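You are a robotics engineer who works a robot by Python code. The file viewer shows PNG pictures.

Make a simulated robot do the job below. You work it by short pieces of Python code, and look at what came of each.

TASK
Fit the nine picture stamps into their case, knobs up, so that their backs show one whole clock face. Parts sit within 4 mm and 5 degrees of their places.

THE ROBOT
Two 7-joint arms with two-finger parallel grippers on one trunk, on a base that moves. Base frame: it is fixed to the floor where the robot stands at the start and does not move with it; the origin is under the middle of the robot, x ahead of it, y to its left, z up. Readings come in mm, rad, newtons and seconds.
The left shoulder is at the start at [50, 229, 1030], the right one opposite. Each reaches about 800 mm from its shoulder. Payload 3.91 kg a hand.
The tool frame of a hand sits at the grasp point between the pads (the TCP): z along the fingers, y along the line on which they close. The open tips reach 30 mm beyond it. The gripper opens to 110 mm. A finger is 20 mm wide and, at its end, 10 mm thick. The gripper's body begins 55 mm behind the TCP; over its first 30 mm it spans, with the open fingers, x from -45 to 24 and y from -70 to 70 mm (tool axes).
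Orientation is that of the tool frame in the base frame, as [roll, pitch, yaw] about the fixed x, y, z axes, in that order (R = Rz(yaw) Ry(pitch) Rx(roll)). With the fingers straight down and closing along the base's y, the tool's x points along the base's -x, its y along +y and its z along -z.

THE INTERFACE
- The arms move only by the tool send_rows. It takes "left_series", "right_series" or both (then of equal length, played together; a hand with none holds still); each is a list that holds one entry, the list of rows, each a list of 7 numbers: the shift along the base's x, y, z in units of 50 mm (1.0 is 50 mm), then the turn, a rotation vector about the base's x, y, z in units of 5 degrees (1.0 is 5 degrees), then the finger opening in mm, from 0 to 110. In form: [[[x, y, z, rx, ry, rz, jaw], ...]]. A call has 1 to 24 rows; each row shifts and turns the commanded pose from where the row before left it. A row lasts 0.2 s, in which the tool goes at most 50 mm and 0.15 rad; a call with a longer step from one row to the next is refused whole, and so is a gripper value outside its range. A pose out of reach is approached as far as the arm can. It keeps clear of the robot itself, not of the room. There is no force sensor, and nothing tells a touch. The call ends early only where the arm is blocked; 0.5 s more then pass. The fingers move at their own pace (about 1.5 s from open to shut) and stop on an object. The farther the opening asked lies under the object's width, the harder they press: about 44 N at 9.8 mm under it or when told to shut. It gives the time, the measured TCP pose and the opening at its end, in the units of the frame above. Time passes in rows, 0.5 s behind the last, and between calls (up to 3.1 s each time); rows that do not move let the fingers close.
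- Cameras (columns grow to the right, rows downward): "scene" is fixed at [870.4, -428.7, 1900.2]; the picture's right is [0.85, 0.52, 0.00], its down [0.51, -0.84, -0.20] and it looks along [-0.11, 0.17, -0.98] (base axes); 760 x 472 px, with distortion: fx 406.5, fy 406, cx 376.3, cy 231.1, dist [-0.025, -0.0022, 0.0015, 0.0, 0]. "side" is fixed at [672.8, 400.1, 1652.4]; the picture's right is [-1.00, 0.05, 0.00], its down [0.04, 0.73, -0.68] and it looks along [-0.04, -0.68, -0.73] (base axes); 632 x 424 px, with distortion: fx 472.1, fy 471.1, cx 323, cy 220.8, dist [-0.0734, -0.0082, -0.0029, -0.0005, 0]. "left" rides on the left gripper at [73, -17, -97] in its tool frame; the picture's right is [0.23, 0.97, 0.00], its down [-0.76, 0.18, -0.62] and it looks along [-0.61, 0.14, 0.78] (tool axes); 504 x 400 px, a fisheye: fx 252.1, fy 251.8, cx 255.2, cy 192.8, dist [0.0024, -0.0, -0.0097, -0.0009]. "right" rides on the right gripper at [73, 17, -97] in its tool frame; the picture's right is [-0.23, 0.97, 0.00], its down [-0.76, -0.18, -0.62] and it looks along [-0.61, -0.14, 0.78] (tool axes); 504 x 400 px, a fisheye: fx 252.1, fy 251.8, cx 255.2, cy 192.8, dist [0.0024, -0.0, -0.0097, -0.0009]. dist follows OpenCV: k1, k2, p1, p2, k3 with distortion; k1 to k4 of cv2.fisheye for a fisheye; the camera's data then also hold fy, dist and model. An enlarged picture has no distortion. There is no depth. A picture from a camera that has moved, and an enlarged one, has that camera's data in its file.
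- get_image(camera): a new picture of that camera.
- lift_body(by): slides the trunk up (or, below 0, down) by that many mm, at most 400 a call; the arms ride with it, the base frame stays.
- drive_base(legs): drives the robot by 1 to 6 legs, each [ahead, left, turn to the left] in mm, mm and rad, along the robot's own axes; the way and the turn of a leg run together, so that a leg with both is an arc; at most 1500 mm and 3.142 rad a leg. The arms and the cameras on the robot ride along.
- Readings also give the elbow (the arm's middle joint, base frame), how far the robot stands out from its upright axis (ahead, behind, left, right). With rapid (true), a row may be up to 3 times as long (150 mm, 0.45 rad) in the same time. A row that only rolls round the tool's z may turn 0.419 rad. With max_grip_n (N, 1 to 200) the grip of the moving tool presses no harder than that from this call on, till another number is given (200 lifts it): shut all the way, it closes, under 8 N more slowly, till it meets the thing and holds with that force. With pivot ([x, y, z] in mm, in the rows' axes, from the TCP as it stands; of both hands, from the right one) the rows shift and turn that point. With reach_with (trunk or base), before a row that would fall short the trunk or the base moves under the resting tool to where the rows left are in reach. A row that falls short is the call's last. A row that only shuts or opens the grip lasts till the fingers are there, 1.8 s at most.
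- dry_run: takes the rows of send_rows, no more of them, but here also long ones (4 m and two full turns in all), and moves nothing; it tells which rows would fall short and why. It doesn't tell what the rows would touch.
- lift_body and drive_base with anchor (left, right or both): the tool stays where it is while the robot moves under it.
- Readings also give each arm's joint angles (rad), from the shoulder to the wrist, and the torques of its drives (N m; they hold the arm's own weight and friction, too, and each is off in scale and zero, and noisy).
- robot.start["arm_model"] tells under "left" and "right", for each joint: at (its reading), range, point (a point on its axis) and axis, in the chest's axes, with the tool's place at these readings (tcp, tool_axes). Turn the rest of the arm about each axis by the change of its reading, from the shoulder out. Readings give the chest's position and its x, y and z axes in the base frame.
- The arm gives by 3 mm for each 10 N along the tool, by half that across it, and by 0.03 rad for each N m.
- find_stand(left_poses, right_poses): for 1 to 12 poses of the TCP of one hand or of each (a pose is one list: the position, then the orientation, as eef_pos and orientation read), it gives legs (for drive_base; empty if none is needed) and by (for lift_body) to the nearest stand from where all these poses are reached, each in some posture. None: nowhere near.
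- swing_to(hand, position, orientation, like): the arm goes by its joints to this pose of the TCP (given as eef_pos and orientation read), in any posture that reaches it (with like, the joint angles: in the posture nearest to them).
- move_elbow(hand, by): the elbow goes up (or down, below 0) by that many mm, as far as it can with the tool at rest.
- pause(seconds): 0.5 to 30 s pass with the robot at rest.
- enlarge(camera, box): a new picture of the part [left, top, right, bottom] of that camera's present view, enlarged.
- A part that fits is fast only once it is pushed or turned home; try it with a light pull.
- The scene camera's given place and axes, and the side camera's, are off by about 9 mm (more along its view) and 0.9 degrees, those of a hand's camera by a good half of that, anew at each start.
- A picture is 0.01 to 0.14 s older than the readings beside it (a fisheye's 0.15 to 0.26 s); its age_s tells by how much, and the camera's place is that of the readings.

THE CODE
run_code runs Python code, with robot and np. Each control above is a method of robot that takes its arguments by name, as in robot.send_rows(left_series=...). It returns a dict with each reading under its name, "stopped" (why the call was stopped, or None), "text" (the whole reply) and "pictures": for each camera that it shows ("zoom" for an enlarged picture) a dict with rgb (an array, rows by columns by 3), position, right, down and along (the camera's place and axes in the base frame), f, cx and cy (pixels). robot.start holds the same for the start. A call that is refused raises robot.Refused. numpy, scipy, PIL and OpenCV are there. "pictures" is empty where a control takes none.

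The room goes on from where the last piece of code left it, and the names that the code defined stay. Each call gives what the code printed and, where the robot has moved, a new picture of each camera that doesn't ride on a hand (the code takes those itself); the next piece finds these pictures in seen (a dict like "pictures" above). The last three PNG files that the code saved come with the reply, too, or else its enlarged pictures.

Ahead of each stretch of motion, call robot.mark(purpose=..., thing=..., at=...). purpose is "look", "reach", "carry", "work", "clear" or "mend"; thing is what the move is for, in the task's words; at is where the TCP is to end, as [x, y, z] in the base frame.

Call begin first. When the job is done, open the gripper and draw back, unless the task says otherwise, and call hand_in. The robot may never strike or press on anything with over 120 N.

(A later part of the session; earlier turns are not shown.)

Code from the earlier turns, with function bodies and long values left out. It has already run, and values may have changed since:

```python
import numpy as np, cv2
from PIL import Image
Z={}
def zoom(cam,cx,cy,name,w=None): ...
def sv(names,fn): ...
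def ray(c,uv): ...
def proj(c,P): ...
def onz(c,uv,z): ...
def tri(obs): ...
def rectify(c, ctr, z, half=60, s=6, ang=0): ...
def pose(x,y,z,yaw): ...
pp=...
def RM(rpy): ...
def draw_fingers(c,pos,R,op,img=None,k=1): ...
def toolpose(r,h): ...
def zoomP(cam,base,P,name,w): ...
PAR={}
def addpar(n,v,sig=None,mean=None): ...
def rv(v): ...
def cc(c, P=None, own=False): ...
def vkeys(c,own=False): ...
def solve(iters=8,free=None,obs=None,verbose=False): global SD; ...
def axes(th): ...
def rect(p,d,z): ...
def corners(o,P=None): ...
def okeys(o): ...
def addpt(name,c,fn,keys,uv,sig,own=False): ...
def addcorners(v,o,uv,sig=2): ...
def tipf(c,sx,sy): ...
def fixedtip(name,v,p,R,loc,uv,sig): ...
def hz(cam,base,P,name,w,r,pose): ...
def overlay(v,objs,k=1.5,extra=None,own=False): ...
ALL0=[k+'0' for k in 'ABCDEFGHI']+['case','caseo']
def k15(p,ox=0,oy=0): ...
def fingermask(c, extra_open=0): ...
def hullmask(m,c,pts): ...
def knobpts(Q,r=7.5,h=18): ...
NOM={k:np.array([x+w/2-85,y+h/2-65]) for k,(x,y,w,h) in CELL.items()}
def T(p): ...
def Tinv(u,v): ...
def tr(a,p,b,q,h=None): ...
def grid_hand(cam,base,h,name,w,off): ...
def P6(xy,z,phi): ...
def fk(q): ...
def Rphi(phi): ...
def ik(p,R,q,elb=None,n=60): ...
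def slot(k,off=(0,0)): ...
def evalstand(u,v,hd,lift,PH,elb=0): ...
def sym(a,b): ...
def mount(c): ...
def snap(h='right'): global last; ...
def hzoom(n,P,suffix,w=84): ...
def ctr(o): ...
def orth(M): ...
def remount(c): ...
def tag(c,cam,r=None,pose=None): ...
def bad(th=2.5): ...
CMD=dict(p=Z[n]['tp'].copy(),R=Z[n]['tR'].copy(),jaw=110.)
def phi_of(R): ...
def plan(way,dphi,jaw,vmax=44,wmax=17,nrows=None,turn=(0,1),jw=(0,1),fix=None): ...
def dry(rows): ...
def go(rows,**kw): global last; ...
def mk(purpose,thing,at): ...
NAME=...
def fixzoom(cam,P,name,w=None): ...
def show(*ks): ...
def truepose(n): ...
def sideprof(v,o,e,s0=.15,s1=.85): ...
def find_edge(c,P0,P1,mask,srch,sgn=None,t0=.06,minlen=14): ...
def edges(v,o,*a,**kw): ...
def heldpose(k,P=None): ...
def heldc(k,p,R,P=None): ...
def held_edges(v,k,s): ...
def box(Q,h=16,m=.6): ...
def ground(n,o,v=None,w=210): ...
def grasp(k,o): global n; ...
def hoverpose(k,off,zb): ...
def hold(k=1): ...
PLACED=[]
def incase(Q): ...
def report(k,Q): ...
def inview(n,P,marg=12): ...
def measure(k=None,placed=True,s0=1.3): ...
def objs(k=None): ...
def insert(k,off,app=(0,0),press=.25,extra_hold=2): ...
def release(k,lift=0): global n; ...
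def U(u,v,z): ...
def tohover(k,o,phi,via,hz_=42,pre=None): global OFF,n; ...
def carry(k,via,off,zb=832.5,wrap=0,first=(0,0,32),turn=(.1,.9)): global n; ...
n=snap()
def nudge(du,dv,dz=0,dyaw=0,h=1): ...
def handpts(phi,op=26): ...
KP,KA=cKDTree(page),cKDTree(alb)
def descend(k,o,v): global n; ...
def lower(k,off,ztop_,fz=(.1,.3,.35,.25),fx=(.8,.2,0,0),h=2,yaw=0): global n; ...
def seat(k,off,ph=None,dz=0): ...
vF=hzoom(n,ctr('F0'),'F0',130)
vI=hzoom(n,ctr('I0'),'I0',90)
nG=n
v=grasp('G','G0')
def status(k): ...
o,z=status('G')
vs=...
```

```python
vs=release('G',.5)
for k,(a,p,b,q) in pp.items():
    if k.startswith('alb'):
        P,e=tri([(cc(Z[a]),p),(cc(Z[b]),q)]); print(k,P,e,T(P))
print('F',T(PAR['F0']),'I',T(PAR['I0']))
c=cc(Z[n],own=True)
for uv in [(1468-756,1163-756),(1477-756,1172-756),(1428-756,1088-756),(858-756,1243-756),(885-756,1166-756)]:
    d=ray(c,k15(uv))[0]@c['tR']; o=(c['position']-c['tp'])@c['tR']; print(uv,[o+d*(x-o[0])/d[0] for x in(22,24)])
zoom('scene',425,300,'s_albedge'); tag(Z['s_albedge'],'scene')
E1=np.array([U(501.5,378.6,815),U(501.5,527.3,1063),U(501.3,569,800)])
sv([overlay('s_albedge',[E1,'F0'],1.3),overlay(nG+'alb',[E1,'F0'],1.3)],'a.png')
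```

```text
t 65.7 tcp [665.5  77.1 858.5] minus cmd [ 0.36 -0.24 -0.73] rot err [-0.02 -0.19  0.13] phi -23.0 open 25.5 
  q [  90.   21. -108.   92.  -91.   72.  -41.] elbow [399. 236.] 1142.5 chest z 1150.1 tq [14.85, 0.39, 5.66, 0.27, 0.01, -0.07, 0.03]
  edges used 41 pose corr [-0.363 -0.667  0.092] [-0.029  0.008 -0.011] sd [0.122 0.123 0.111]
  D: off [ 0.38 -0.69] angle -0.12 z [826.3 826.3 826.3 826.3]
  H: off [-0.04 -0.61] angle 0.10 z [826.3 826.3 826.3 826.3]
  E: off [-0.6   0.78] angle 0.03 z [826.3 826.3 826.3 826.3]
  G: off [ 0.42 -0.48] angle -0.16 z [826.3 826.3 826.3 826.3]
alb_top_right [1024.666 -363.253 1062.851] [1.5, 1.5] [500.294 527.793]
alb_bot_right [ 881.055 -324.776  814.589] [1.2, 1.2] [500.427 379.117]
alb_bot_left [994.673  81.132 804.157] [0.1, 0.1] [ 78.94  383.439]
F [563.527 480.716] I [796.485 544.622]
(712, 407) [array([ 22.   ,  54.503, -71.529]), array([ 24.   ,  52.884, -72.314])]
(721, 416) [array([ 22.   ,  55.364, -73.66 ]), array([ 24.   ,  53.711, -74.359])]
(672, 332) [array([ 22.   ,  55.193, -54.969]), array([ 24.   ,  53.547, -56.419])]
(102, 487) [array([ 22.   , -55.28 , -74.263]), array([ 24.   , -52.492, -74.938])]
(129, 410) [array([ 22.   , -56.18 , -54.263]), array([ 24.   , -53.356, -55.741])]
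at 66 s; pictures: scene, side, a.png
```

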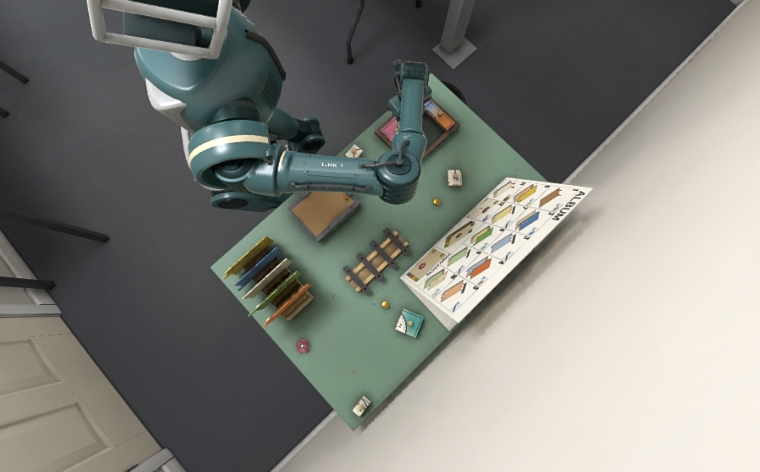

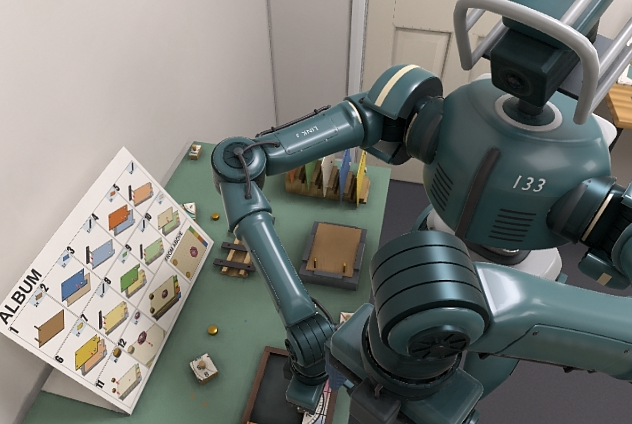

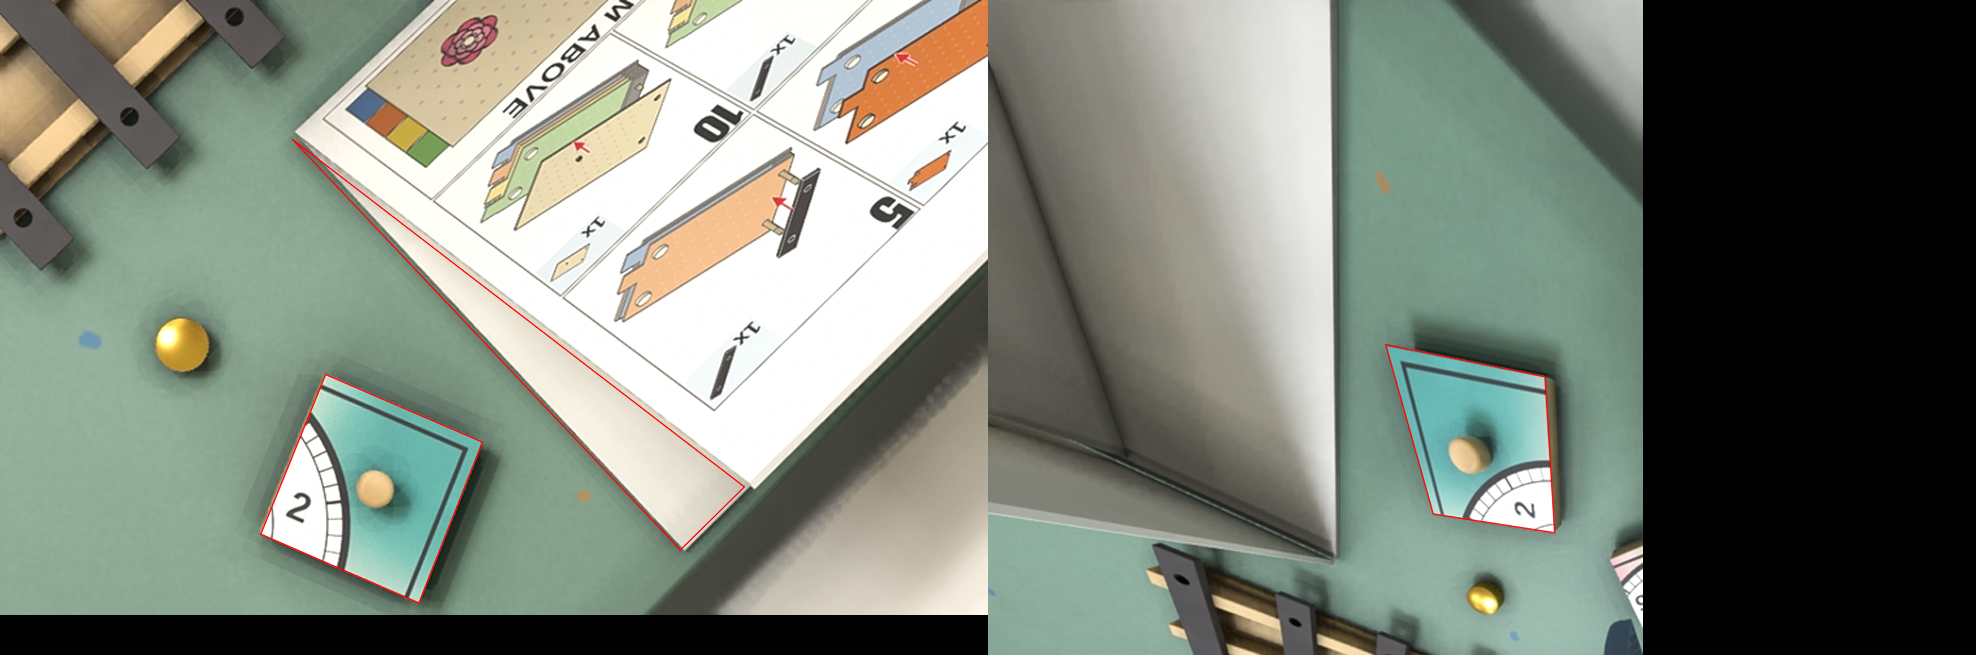

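```python
OFF=np.array([.3,.4,.5]); uhat=np.r_[Tinv(1,0)-Tinv(0,0),0]; vhat=np.r_[Tinv(0,1)-Tinv(0,0),0]
g=np.r_[PAR['F0'][:2],PAR['ztop'][0]+33]-OFF; p0=CMD['p']
way=[p0,p0+[0,0,32],U(330,165,940),U(565,310,950),U(594,420,930),g+14*uhat-6*vhat+[0,0,58],g+9*uhat+[0,0,40]]
rows=plan(way,-15.05-CMD['phi'],26,wmax=8.3,turn=(.06,.6)); path=p0+np.cumsum(rows[:,:3]*50,0)
print(len(rows),dry(rows)); print([round(min(KA.query(b+p)[0].min() for b in handpts(-15))) for p in path],[round(min(KP.query(b+p)[0].min() for b in handpts(-15))) for p in path])
mk('reach',NAME['F'],g); go(np.vstack([rows,hold(2)]))
n=snap(); v=hzoom(n,ctr('F0'),'F0',220); Z['t_full']=dict(rgb=cv2.resize(Z[n]['rgb'],None,fx=1.5,fy=1.5))
zoom('scene',430,320,'s_t',w=160); tag(Z['s_t'],'scene'); zoom('side',150,170,'d_t',w=220); tag(Z['d_t'],'side')
sv([overlay(v,['F0']),'t_full','s_t','d_t'],'a.png')
```

```text
19 every row is in reach
[317, 321, 301, 278, 257, 239, 221, 205, 189, 172, 155, 135, 114, 92, 74, 49, 27, 20, 18] [474, 474, 441, 401, 361, 322, 282, 243, 205, 169, 134, 104, 88, 98, 113, 130, 159, 171, 172]
t 70.0 tcp [ 960.2 -420.7  889.4] minus cmd [ 0.05  0.48 -0.22] rot err [-0.04  0.12 -0.05] phi -15.1 open 25.5 
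  q [ 103.   97. -114.   84.  -90.   80. -133.] elbow [777. 269.] 1132.7 chest z 1147.4 tq [4.91, -1.98, 5.96, 0.48, -0.01, -0.12, 0.07]
at 70 s; pictures: scene, side, a.png
```

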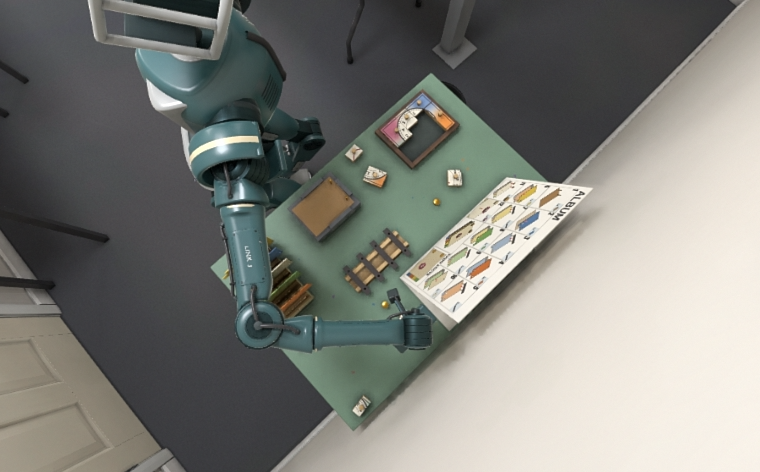

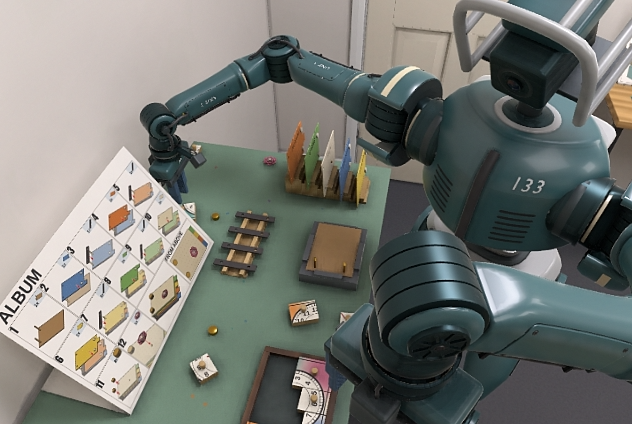

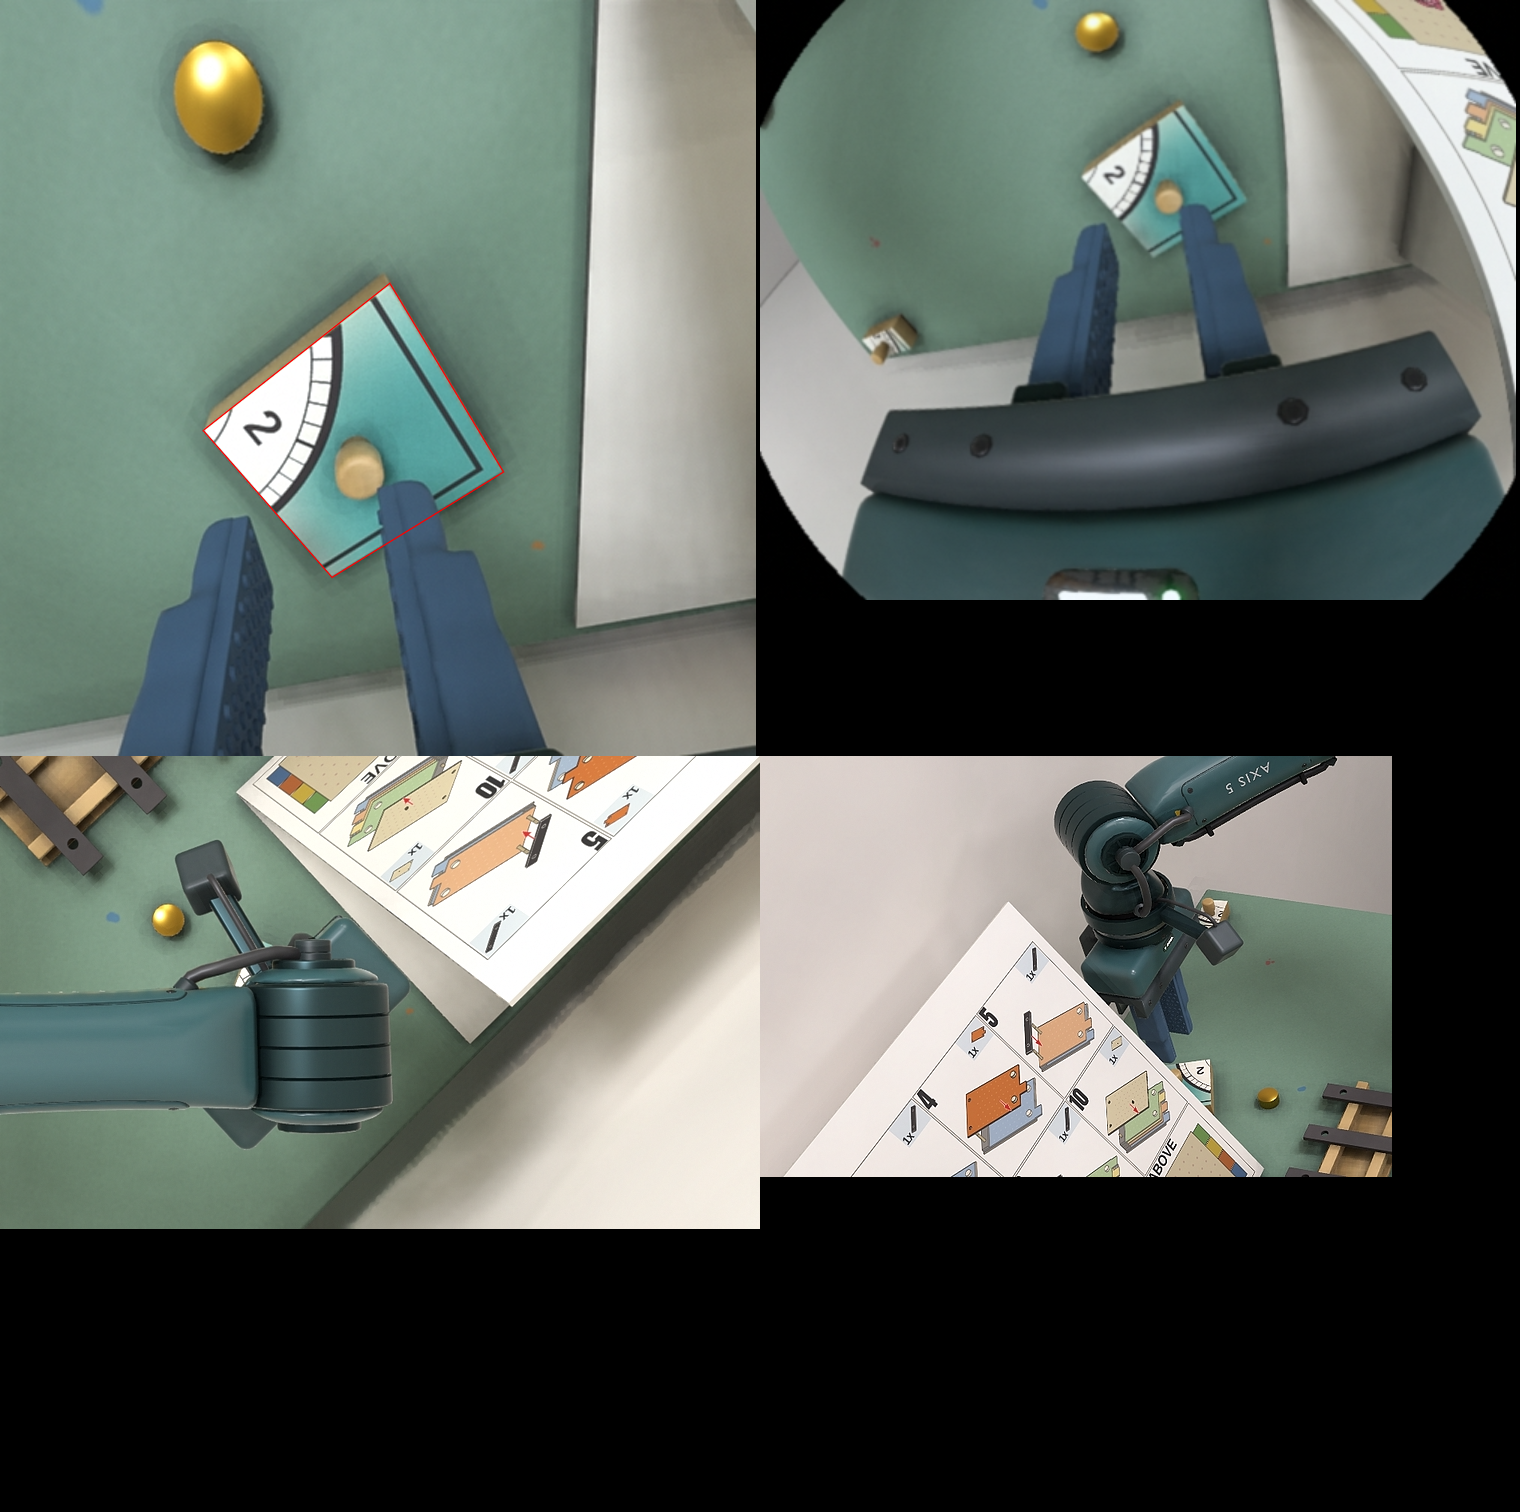

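```python
ground(n,'F0',v); solve(2); show('F0')
D=np.r_[PAR['F0'][:2],PAR['ztop'][0]+33]+1.5*uhat-OFF-CMD['p']; print(D)
go([[D[0]*a/50,D[1]*a/50,D[2]*b/50,0,0,0,26] for a,b in((.35,.17),(.45,.27),(.2,.26),(0,.2),(0,.1))])
v=grasp('F','F0'); Z['t1']=Z[overlay(v,[heldc('F',*truepose(n))])]
OFF=np.array([-.7,.3,1.])
h,d=hoverpose('F',np.array([-1.3,-.4]),831.5); h=h-OFF; p0=CMD['p']
rows=plan([p0,p0+6*uhat+[0,0,30],U(590,420,925),U(555,305,942),U(340,195,930),h+[0,0,26],h],d,0,vmax=42,wmax=8.3,turn=(.2,.94))
path=p0+np.cumsum(rows[:,:3]*50,0); phs=CMD['phi']+np.cumsum(rows[:,5]*5)
cl=[round(min(KA.query(b+p)[0].min() for b in handpts(f_))) for p,f_ in zip(path,phs)]; cp=[round(min(KP.query(b+p)[0].min() for b in handpts(f_))) for p,f_ in zip(path,phs)]
t=dry(rows[:24]); print(len(rows),d,t,cl,cp); assert min(cl)>=9 and min(cp)>40 and t.startswith('every')
mk('carry',NAME['F'],h-[0,0,21]); go(np.vstack([rows,hold(3)]))
n=snap(); vs=measure('F'); print('  true-cmd',truepose(n)[0]-CMD['p'])
sv(['t1']+[overlay(v,objs('F')) for v in vs[:3]],'a.png')
```

```text
F0 [ 962.811 -412.097    1.717] [0.193 0.18  0.002]
[  1.974   7.239 -40.028]
t 71.3 tcp [ 963.1 -413.9  849.2] minus cmd [ 0.98  0.05 -0.39] rot err [-0.04  0.12 -0.05] phi -15.1 open 25.5 
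  q [  99.   93. -118.   82.  -87.   71. -132.] elbow [762. 275.] 1136.5 chest z 1147.4 tq [5.26, -1.32, 5.69, 0.12, 0.01, -0.09, 0.05]
t 72.7 tcp [ 963.  -413.7  849.4] minus cmd [ 0.88  0.25 -0.19] rot err [-0.04  0.12 -0.05] phi -15.1 open 10.4 
  q [  98.   93. -118.   82.  -87.   71. -132.] elbow [762. 275.] 1136.5 chest z 1147.4 tq [4.81, -1.26, 5.63, -0.53, 0.16, -0.04, -0.03]
  Fh [-0.17  -0.075 32.251 -0.001  0.001  0.004] [0.162 0.094 0.273 0.006 0.007 0.003]
21 -113.17137159802282 every row is in reach [12, 16, 23, 37, 63, 74, 88, 101, 112, 124, 135, 146, 157, 168, 180, 193, 205, 220, 234, 228, 226] [175, 173, 158, 136, 118, 107, 87, 90, 102, 126, 159, 197, 227, 260, 294, 324, 356, 389, 417, 417, 417]
t 77.6 tcp [722.4   9.4 879. ] minus cmd [-0.99 -2.04  0.25] rot err [-0.09  0.   -0.04] phi -128.2 open 10.4 
  q [  96.   36. -112.  102.  -89.   71.   58.] elbow [461. 283.] 1168.6 chest z 1150.1 tq [14.06, 1.02, 5.8, 0.18, 0.02, -0.06, -0.02]
  edges used 76 pose corr [ 0.455  0.195 -0.092] [-0.016  0.017 -0.046] sd [0.153 0.137 0.124]
  Fh [-0.075 -0.011 32.121  0.001  0.003  0.004] [0.172 0.115 0.319 0.005 0.006 0.003]
  F: off [0.83 0.68] angle 0.06 z [847.11 847.13 847.13 847.11]
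  true-cmd [-0.318 -1.961  0.492]
at 78 s; pictures: scene, side, a.png
```

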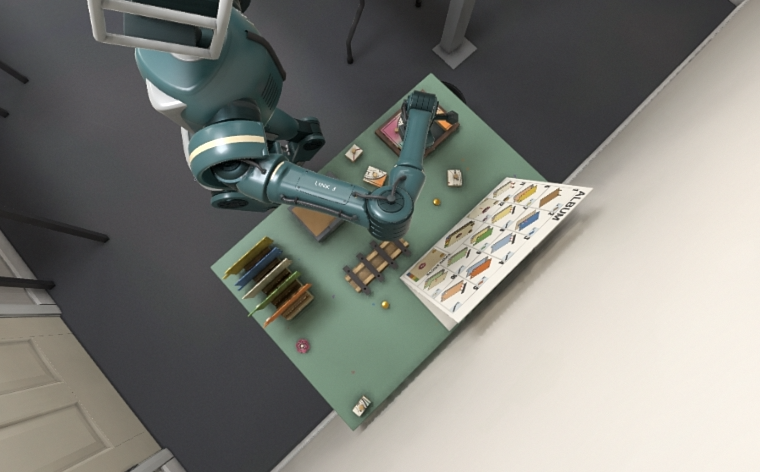

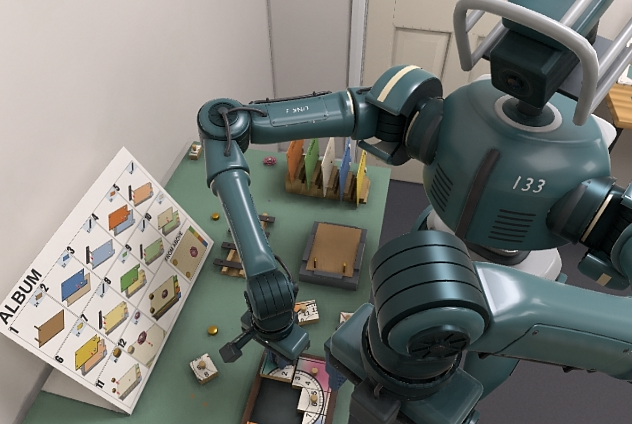

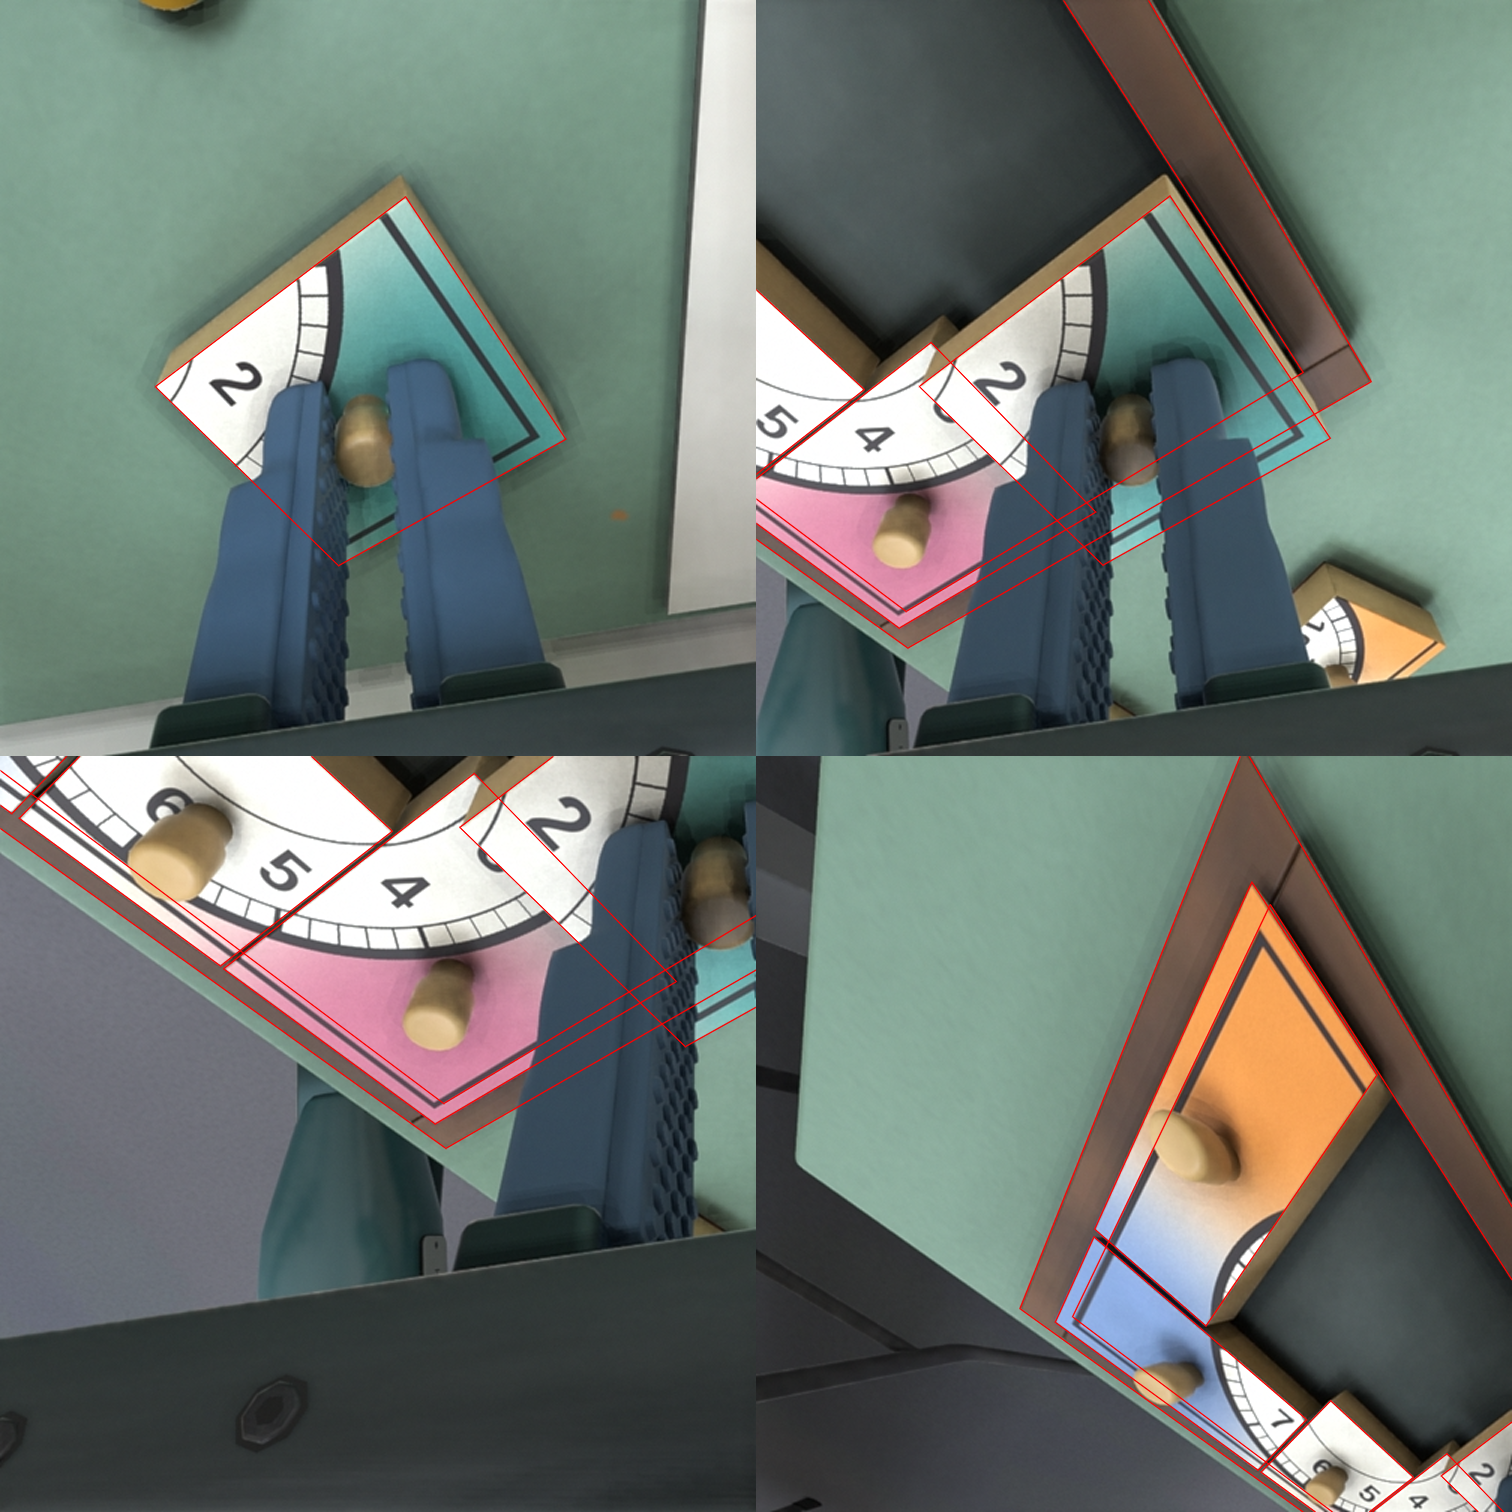

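```python
vs=lower('F',(-.6,-.2),838.8)
sv([overlay(v,objs('F')) for v in vs[:2]],'a.png')
```

```text
correction [-0.47  1.61 -8.32] yaw -0.06
t 78.9 tcp [723.9  11.8 871.4] minus cmd [ 0.98 -1.26  0.97] rot err [-0.09  0.    0.02] phi -128.3 open 10.4 
  q [  95.   35. -112.  100.  -90.   70.   58.] elbow [459. 280.] 1163.4 chest z 1150.1 tq [13.59, 0.79, 5.73, 0.28, -0.01, -0.09, 0.05]
  edges used 70 pose corr [ 0.142  0.646 -0.134] [0.003 0.02  0.002] sd [0.145 0.13  0.119]
  Fh [ 0.011  0.033 32.058  0.003  0.006  0.004] [0.162 0.112 0.309 0.005 0.005 0.003]
  F: off [-2.41  0.22] angle 0.10 z [839.32 839.16 839.17 839.33]
  true-cmd [ 0.434 -0.423  0.874]
at 79 s; pictures: scene, side, a.png
```

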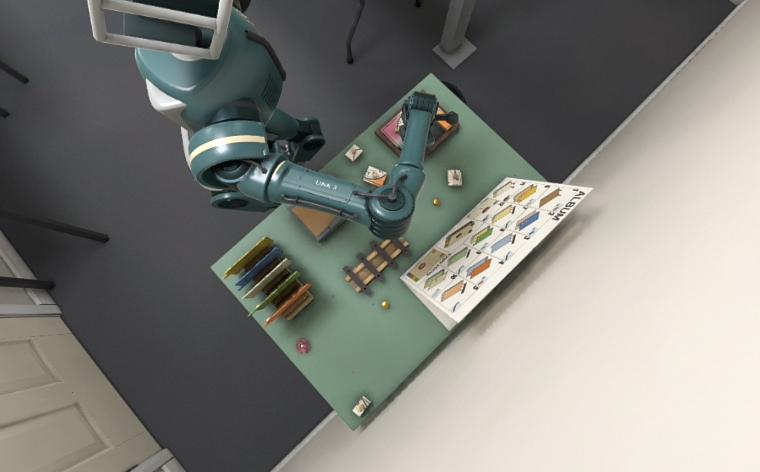

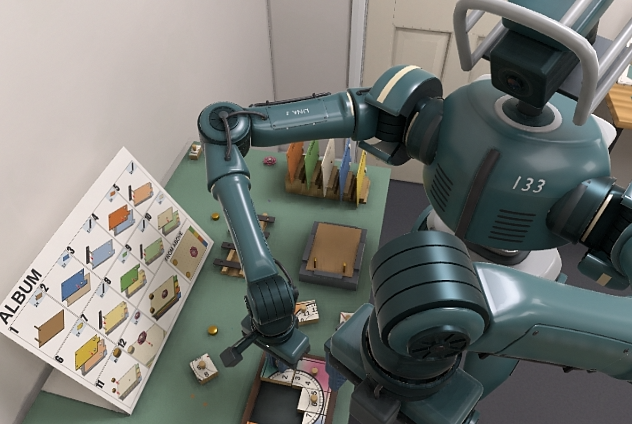

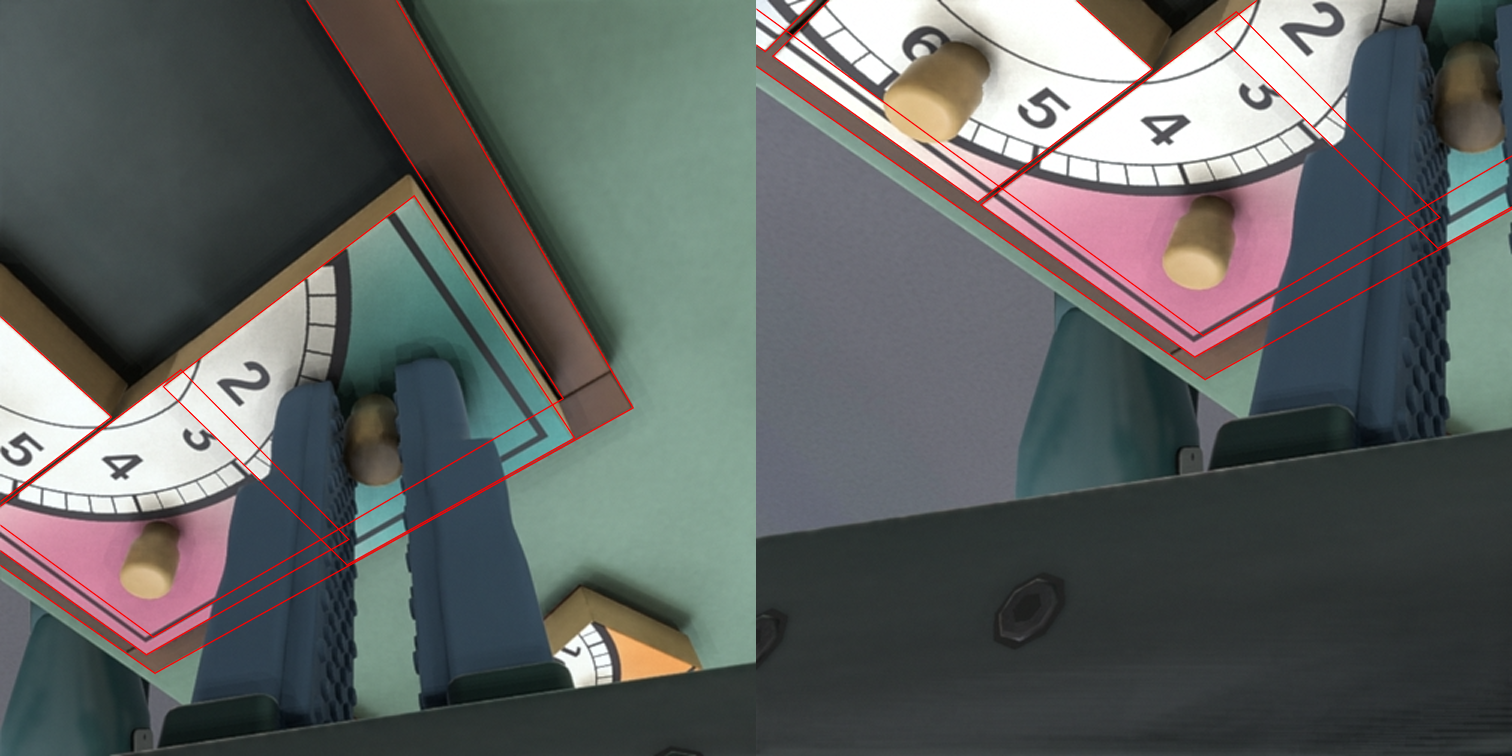

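```python
def seat(k,early,final,dz=.45):
    global n
    zt=PAR['ztop'][0]+PAR['floor'][0]+dz; p,R=truepose(n); o,_=status(k)
    early=[o[i] if early[i] is None else early[i] for i in(0,1)]
    g1,d=hoverpose(k,np.array(early,float),zt-16); g2,_=hoverpose(k,np.array(final,float),zt-16); D1=g1-p; D2=g2-g1
    with np.printoptions(precision=2): print('  correction',D1,D2,'yaw',round(d,2))
    rows=[[(D1[0]*a+D2[0]*c)/50,(D1[1]*a+D2[1]*c)/50,D1[2]*b/50,0,0,d*a/5,CMD['jaw']] for a,b,c in zip((.8,.2,0,0,0,0),(.12,.28,.3,.14,.08,.08),(0,0,0,.45,.45,.1))]
    go(rows+hold(2)); n=snap(); vs=measure(k,s0=1.0); print('  true-cmd',truepose(n)[0]-CMD['p']); return vs
vs=seat('F',(None,-.6),(.55,-.3))
sv([overlay(v,objs('F')) for v in vs[:2]],'a.png')
```

```text
correction [ -0.79   0.21 -12.49] [-0.48 -2.93  0.  ] yaw -0.1
t 80.6 tcp [720.7  10.4 858.6] minus cmd [-0.95  0.06  0.66] rot err [-0.04 -0.03  0.11] phi -128.4 open 10.4 
  q [  94.   35. -113.  100.  -91.   69.   58.] elbow [460. 281.] 1158.5 chest z 1150.1 tq [13.32, 0.68, 5.64, 0.09, 0.23, -0.08, -0.05]
  edges used 57 pose corr [0.125 0.463 0.04 ] [ 0.03  -0.025 -0.025] sd [0.136 0.124 0.11 ]
  Fh [ 0.136  0.141 31.923  0.004  0.007  0.004] [0.146 0.098 0.294 0.004 0.005 0.002]
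  F: off [-0.21 -1.2 ] angle 0.07 z [826.76 826.47 826.45 826.75]
  true-cmd [-0.436  0.481  0.592]
at 81 s; pictures: scene, side, a.png
```

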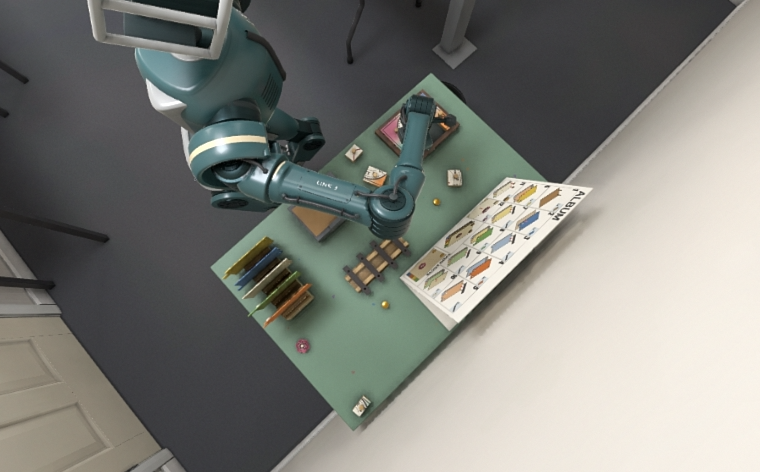

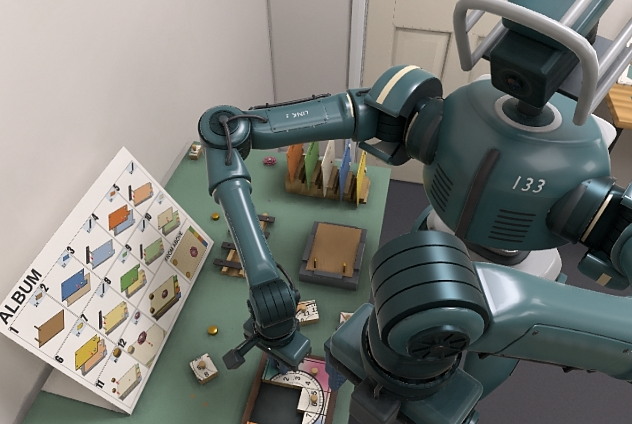

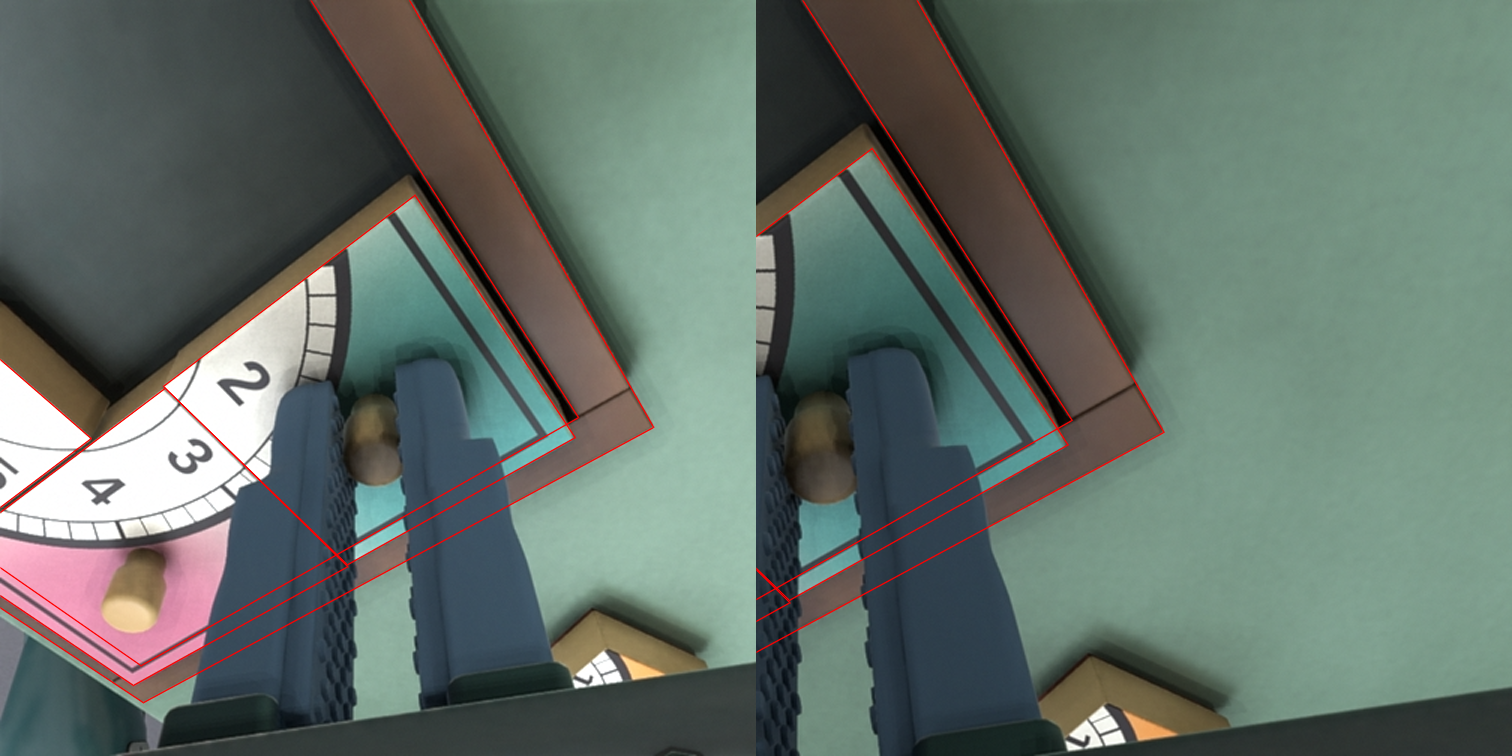

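```python
nudge(.9,.5,.1,h=1)
vs=release('F')
def hline(c,uv):
    d=ray(cc(c),uv); o=T(cc(c)['position']); return o,[T(cc(c)['position']+1000*x)-o for x in d]
o1,d1=hline(Z['d_wall'],[(1179-760,10),(1199-760,280)])
print([k_ for k_ in Z if k_.endswith(('H0','F0'))])
o2,d2=hline(Z['r11H0'] if 'r11H0' in Z else Z[[k_ for k_ in Z if k_.endswith('H0')][0]],k15([(897-756,735),(890-756,752)]))
o3,d3=hline(Z['r12h'],k15([(147,645),(125,740)]))
for oo,dd in((o2,d2),(o3,d3)):
    for a in d1:
        for b in dd:
            t=np.linalg.solve(np.c_[a,-b],oo-o1); print((o1+a*t[0]).round(),end=' ')
    print()
print('skirting foot',T(onz(cc(Z['s_wall']),[(350,472),(540,279)],0)))
Z['t1']=Z[overlay(vs[0],objs())]; sv(['t1'],'a.png')
```

```text
t 81.1 tcp [721.5  10.2 858.7] minus cmd [-0.4   0.86  0.66] rot err [ 0.13 -0.09  0.06] phi -128.4 open 10.4 
  q [  94.   35. -113.  101.  -91.   69.   58.] elbow [459. 283.] 1157.9 chest z 1150.1 tq [13.26, 1.07, 5.15, 0.66, 0.28, 0.19, 0.0]
t 81.7 tcp [721.2   8.8 858. ] minus cmd [-0.7  -0.54 -0.04] rot err [ 0.13 -0.09  0.06] phi -128.4 open 25.6 
  q [  94.   35. -113.  101.  -91.   69.   58.] elbow [462. 281.] 1157.7 chest z 1150.1 tq [13.99, 0.25, 5.72, -0.11, 0.12, 0.0, -0.02]
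  edges used 68 pose corr [ 0.609 -0.019 -0.092] [0.024 0.05  0.027] sd [0.129 0.119 0.106]
  D: off [ 0.39 -0.71] angle -0.07 z [826.32 826.32 826.32 826.32]
  H: off [-0.06 -0.64] angle 0.12 z [826.32 826.32 826.32 826.32]
  E: off [-0.6   0.76] angle 0.03 z [826.32 826.32 826.32 826.32]
  G: off [ 0.42 -0.51] angle -0.05 z [826.32 826.32 826.32 826.32]
  F: off [ 0.53 -1.03] angle 0.10 z [826.32 826.32 826.32 826.32]
['r11H0', 't_r11H0', 'r22F0', 'r28F0', 't_r28F0']
[1687.  591.] [1671.  586.] [1664.  587.] [1648.  582.] 
[1676.  588.] [1748.  612.] [1653.  584.] [1723.  607.] 
skirting foot [[1421.363  585.465]
 [1046.967  581.077]]
at 82 s; pictures: scene, side, a.png
```

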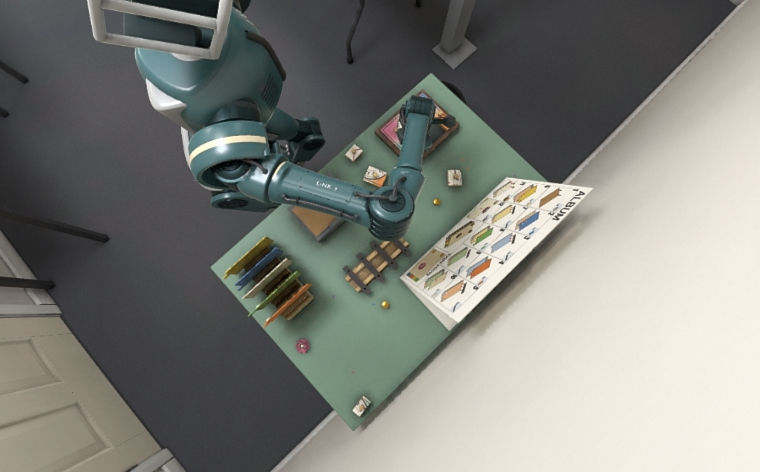

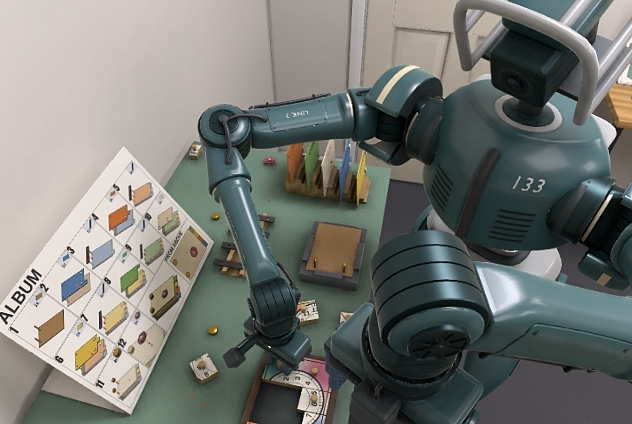

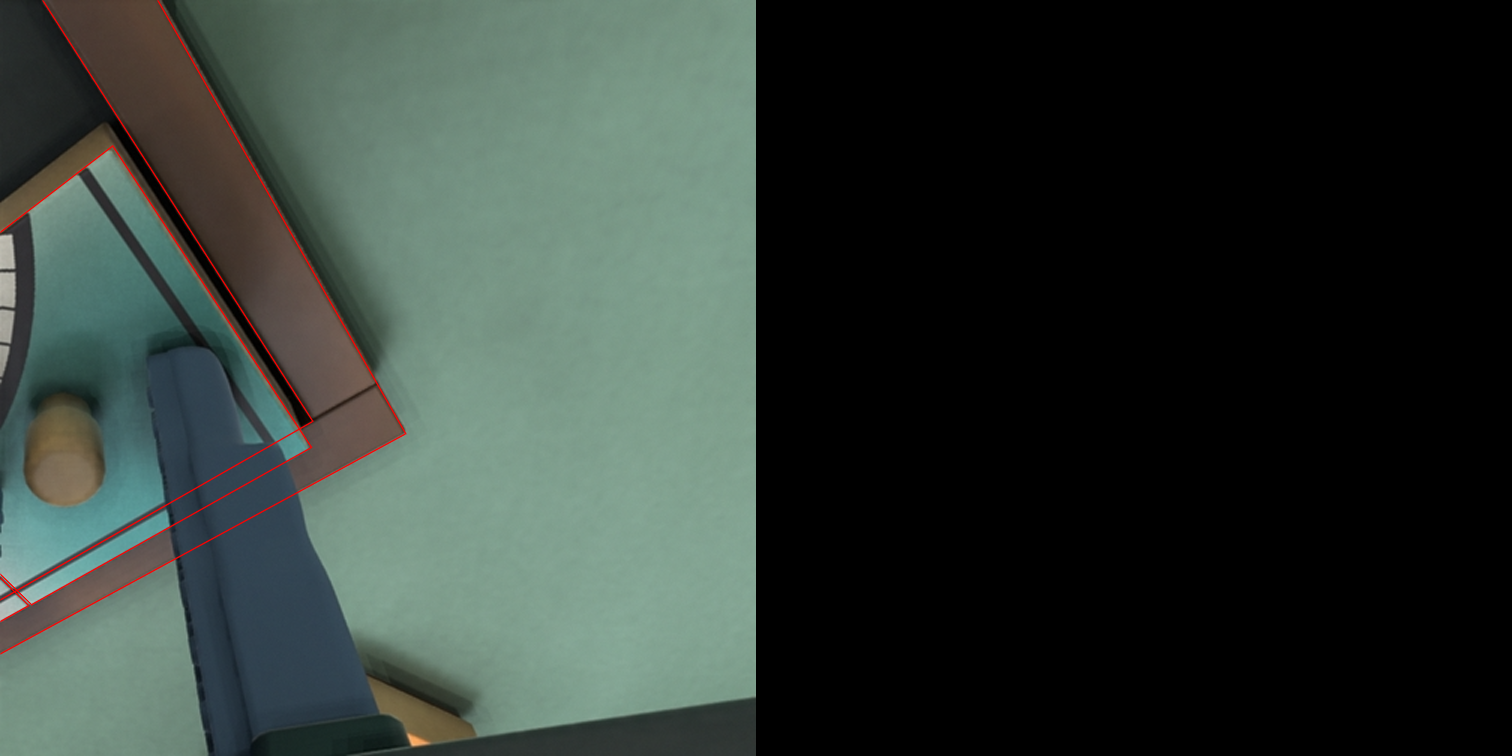

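```python
nl=snap('left')
hzoom(nl,U(-350,590,60),'sk',84); fixzoom('scene',U(-500,590,50),'s_sk1'); fixzoom('scene',U(1150,590,50),'s_sk2')
def lines(v,k=1.5):
    c=cc(Z[v]); img=cv2.resize(c['rgb'],None,fx=k,fy=k,interpolation=cv2.INTER_CUBIC); Z['t_'+v]=dict(rgb=img); return 't_'+v
# profile across the skirting: brightness against the elevation angle in the (v,z) plane
def prof(v,u0,u1):
    c=cc(Z[v]); o=np.r_[T(c['position']),c['position'][2]]; vv=np.linspace(560,760,801); uu=np.linspace(u0,u1,60)
    P=np.array([[U(u,x,0) for x in vv] for u in uu]); uv=proj(c,P.reshape(-1,3)).astype(np.float32).reshape(60,801,2)
    im=cv2.remap(c['rgb'],uv[...,0],uv[...,1],cv2.INTER_LINEAR); im=cv2.resize(im,(1602,150))
    for x in range(560,761,10): cv2.putText(im,str(x),(int((x-560)*8)-12,145),0,.4,(255,0,0),1); cv2.line(im,(int((x-560)*8),118),(int((x-560)*8),132),(255,0,0),1)
    cv2.putText(im,f'{v} cam u,v,z={o.round()}',(900,20),0,.6,(255,0,0),1); return im
ims=[prof(nl+'sk',-420,-300),prof('s_sk1',-620,-520),prof('s_sk2',1100,1250)]
for v_,a,b in(('r7c0',-260,-160),('r8c0',-260,-160),('r9c0',-260,-160)):
    if v_ in Z: ims.append(prof(v_,a-300,b-300))
Image.fromarray(np.vstack(ims)).save('b.png')
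sv([lines(nl+'sk'),lines('s_sk1',1),lines('s_sk2',1)],'a.png')
```

```text
at 82 s; pictures: b.png, a.png
```

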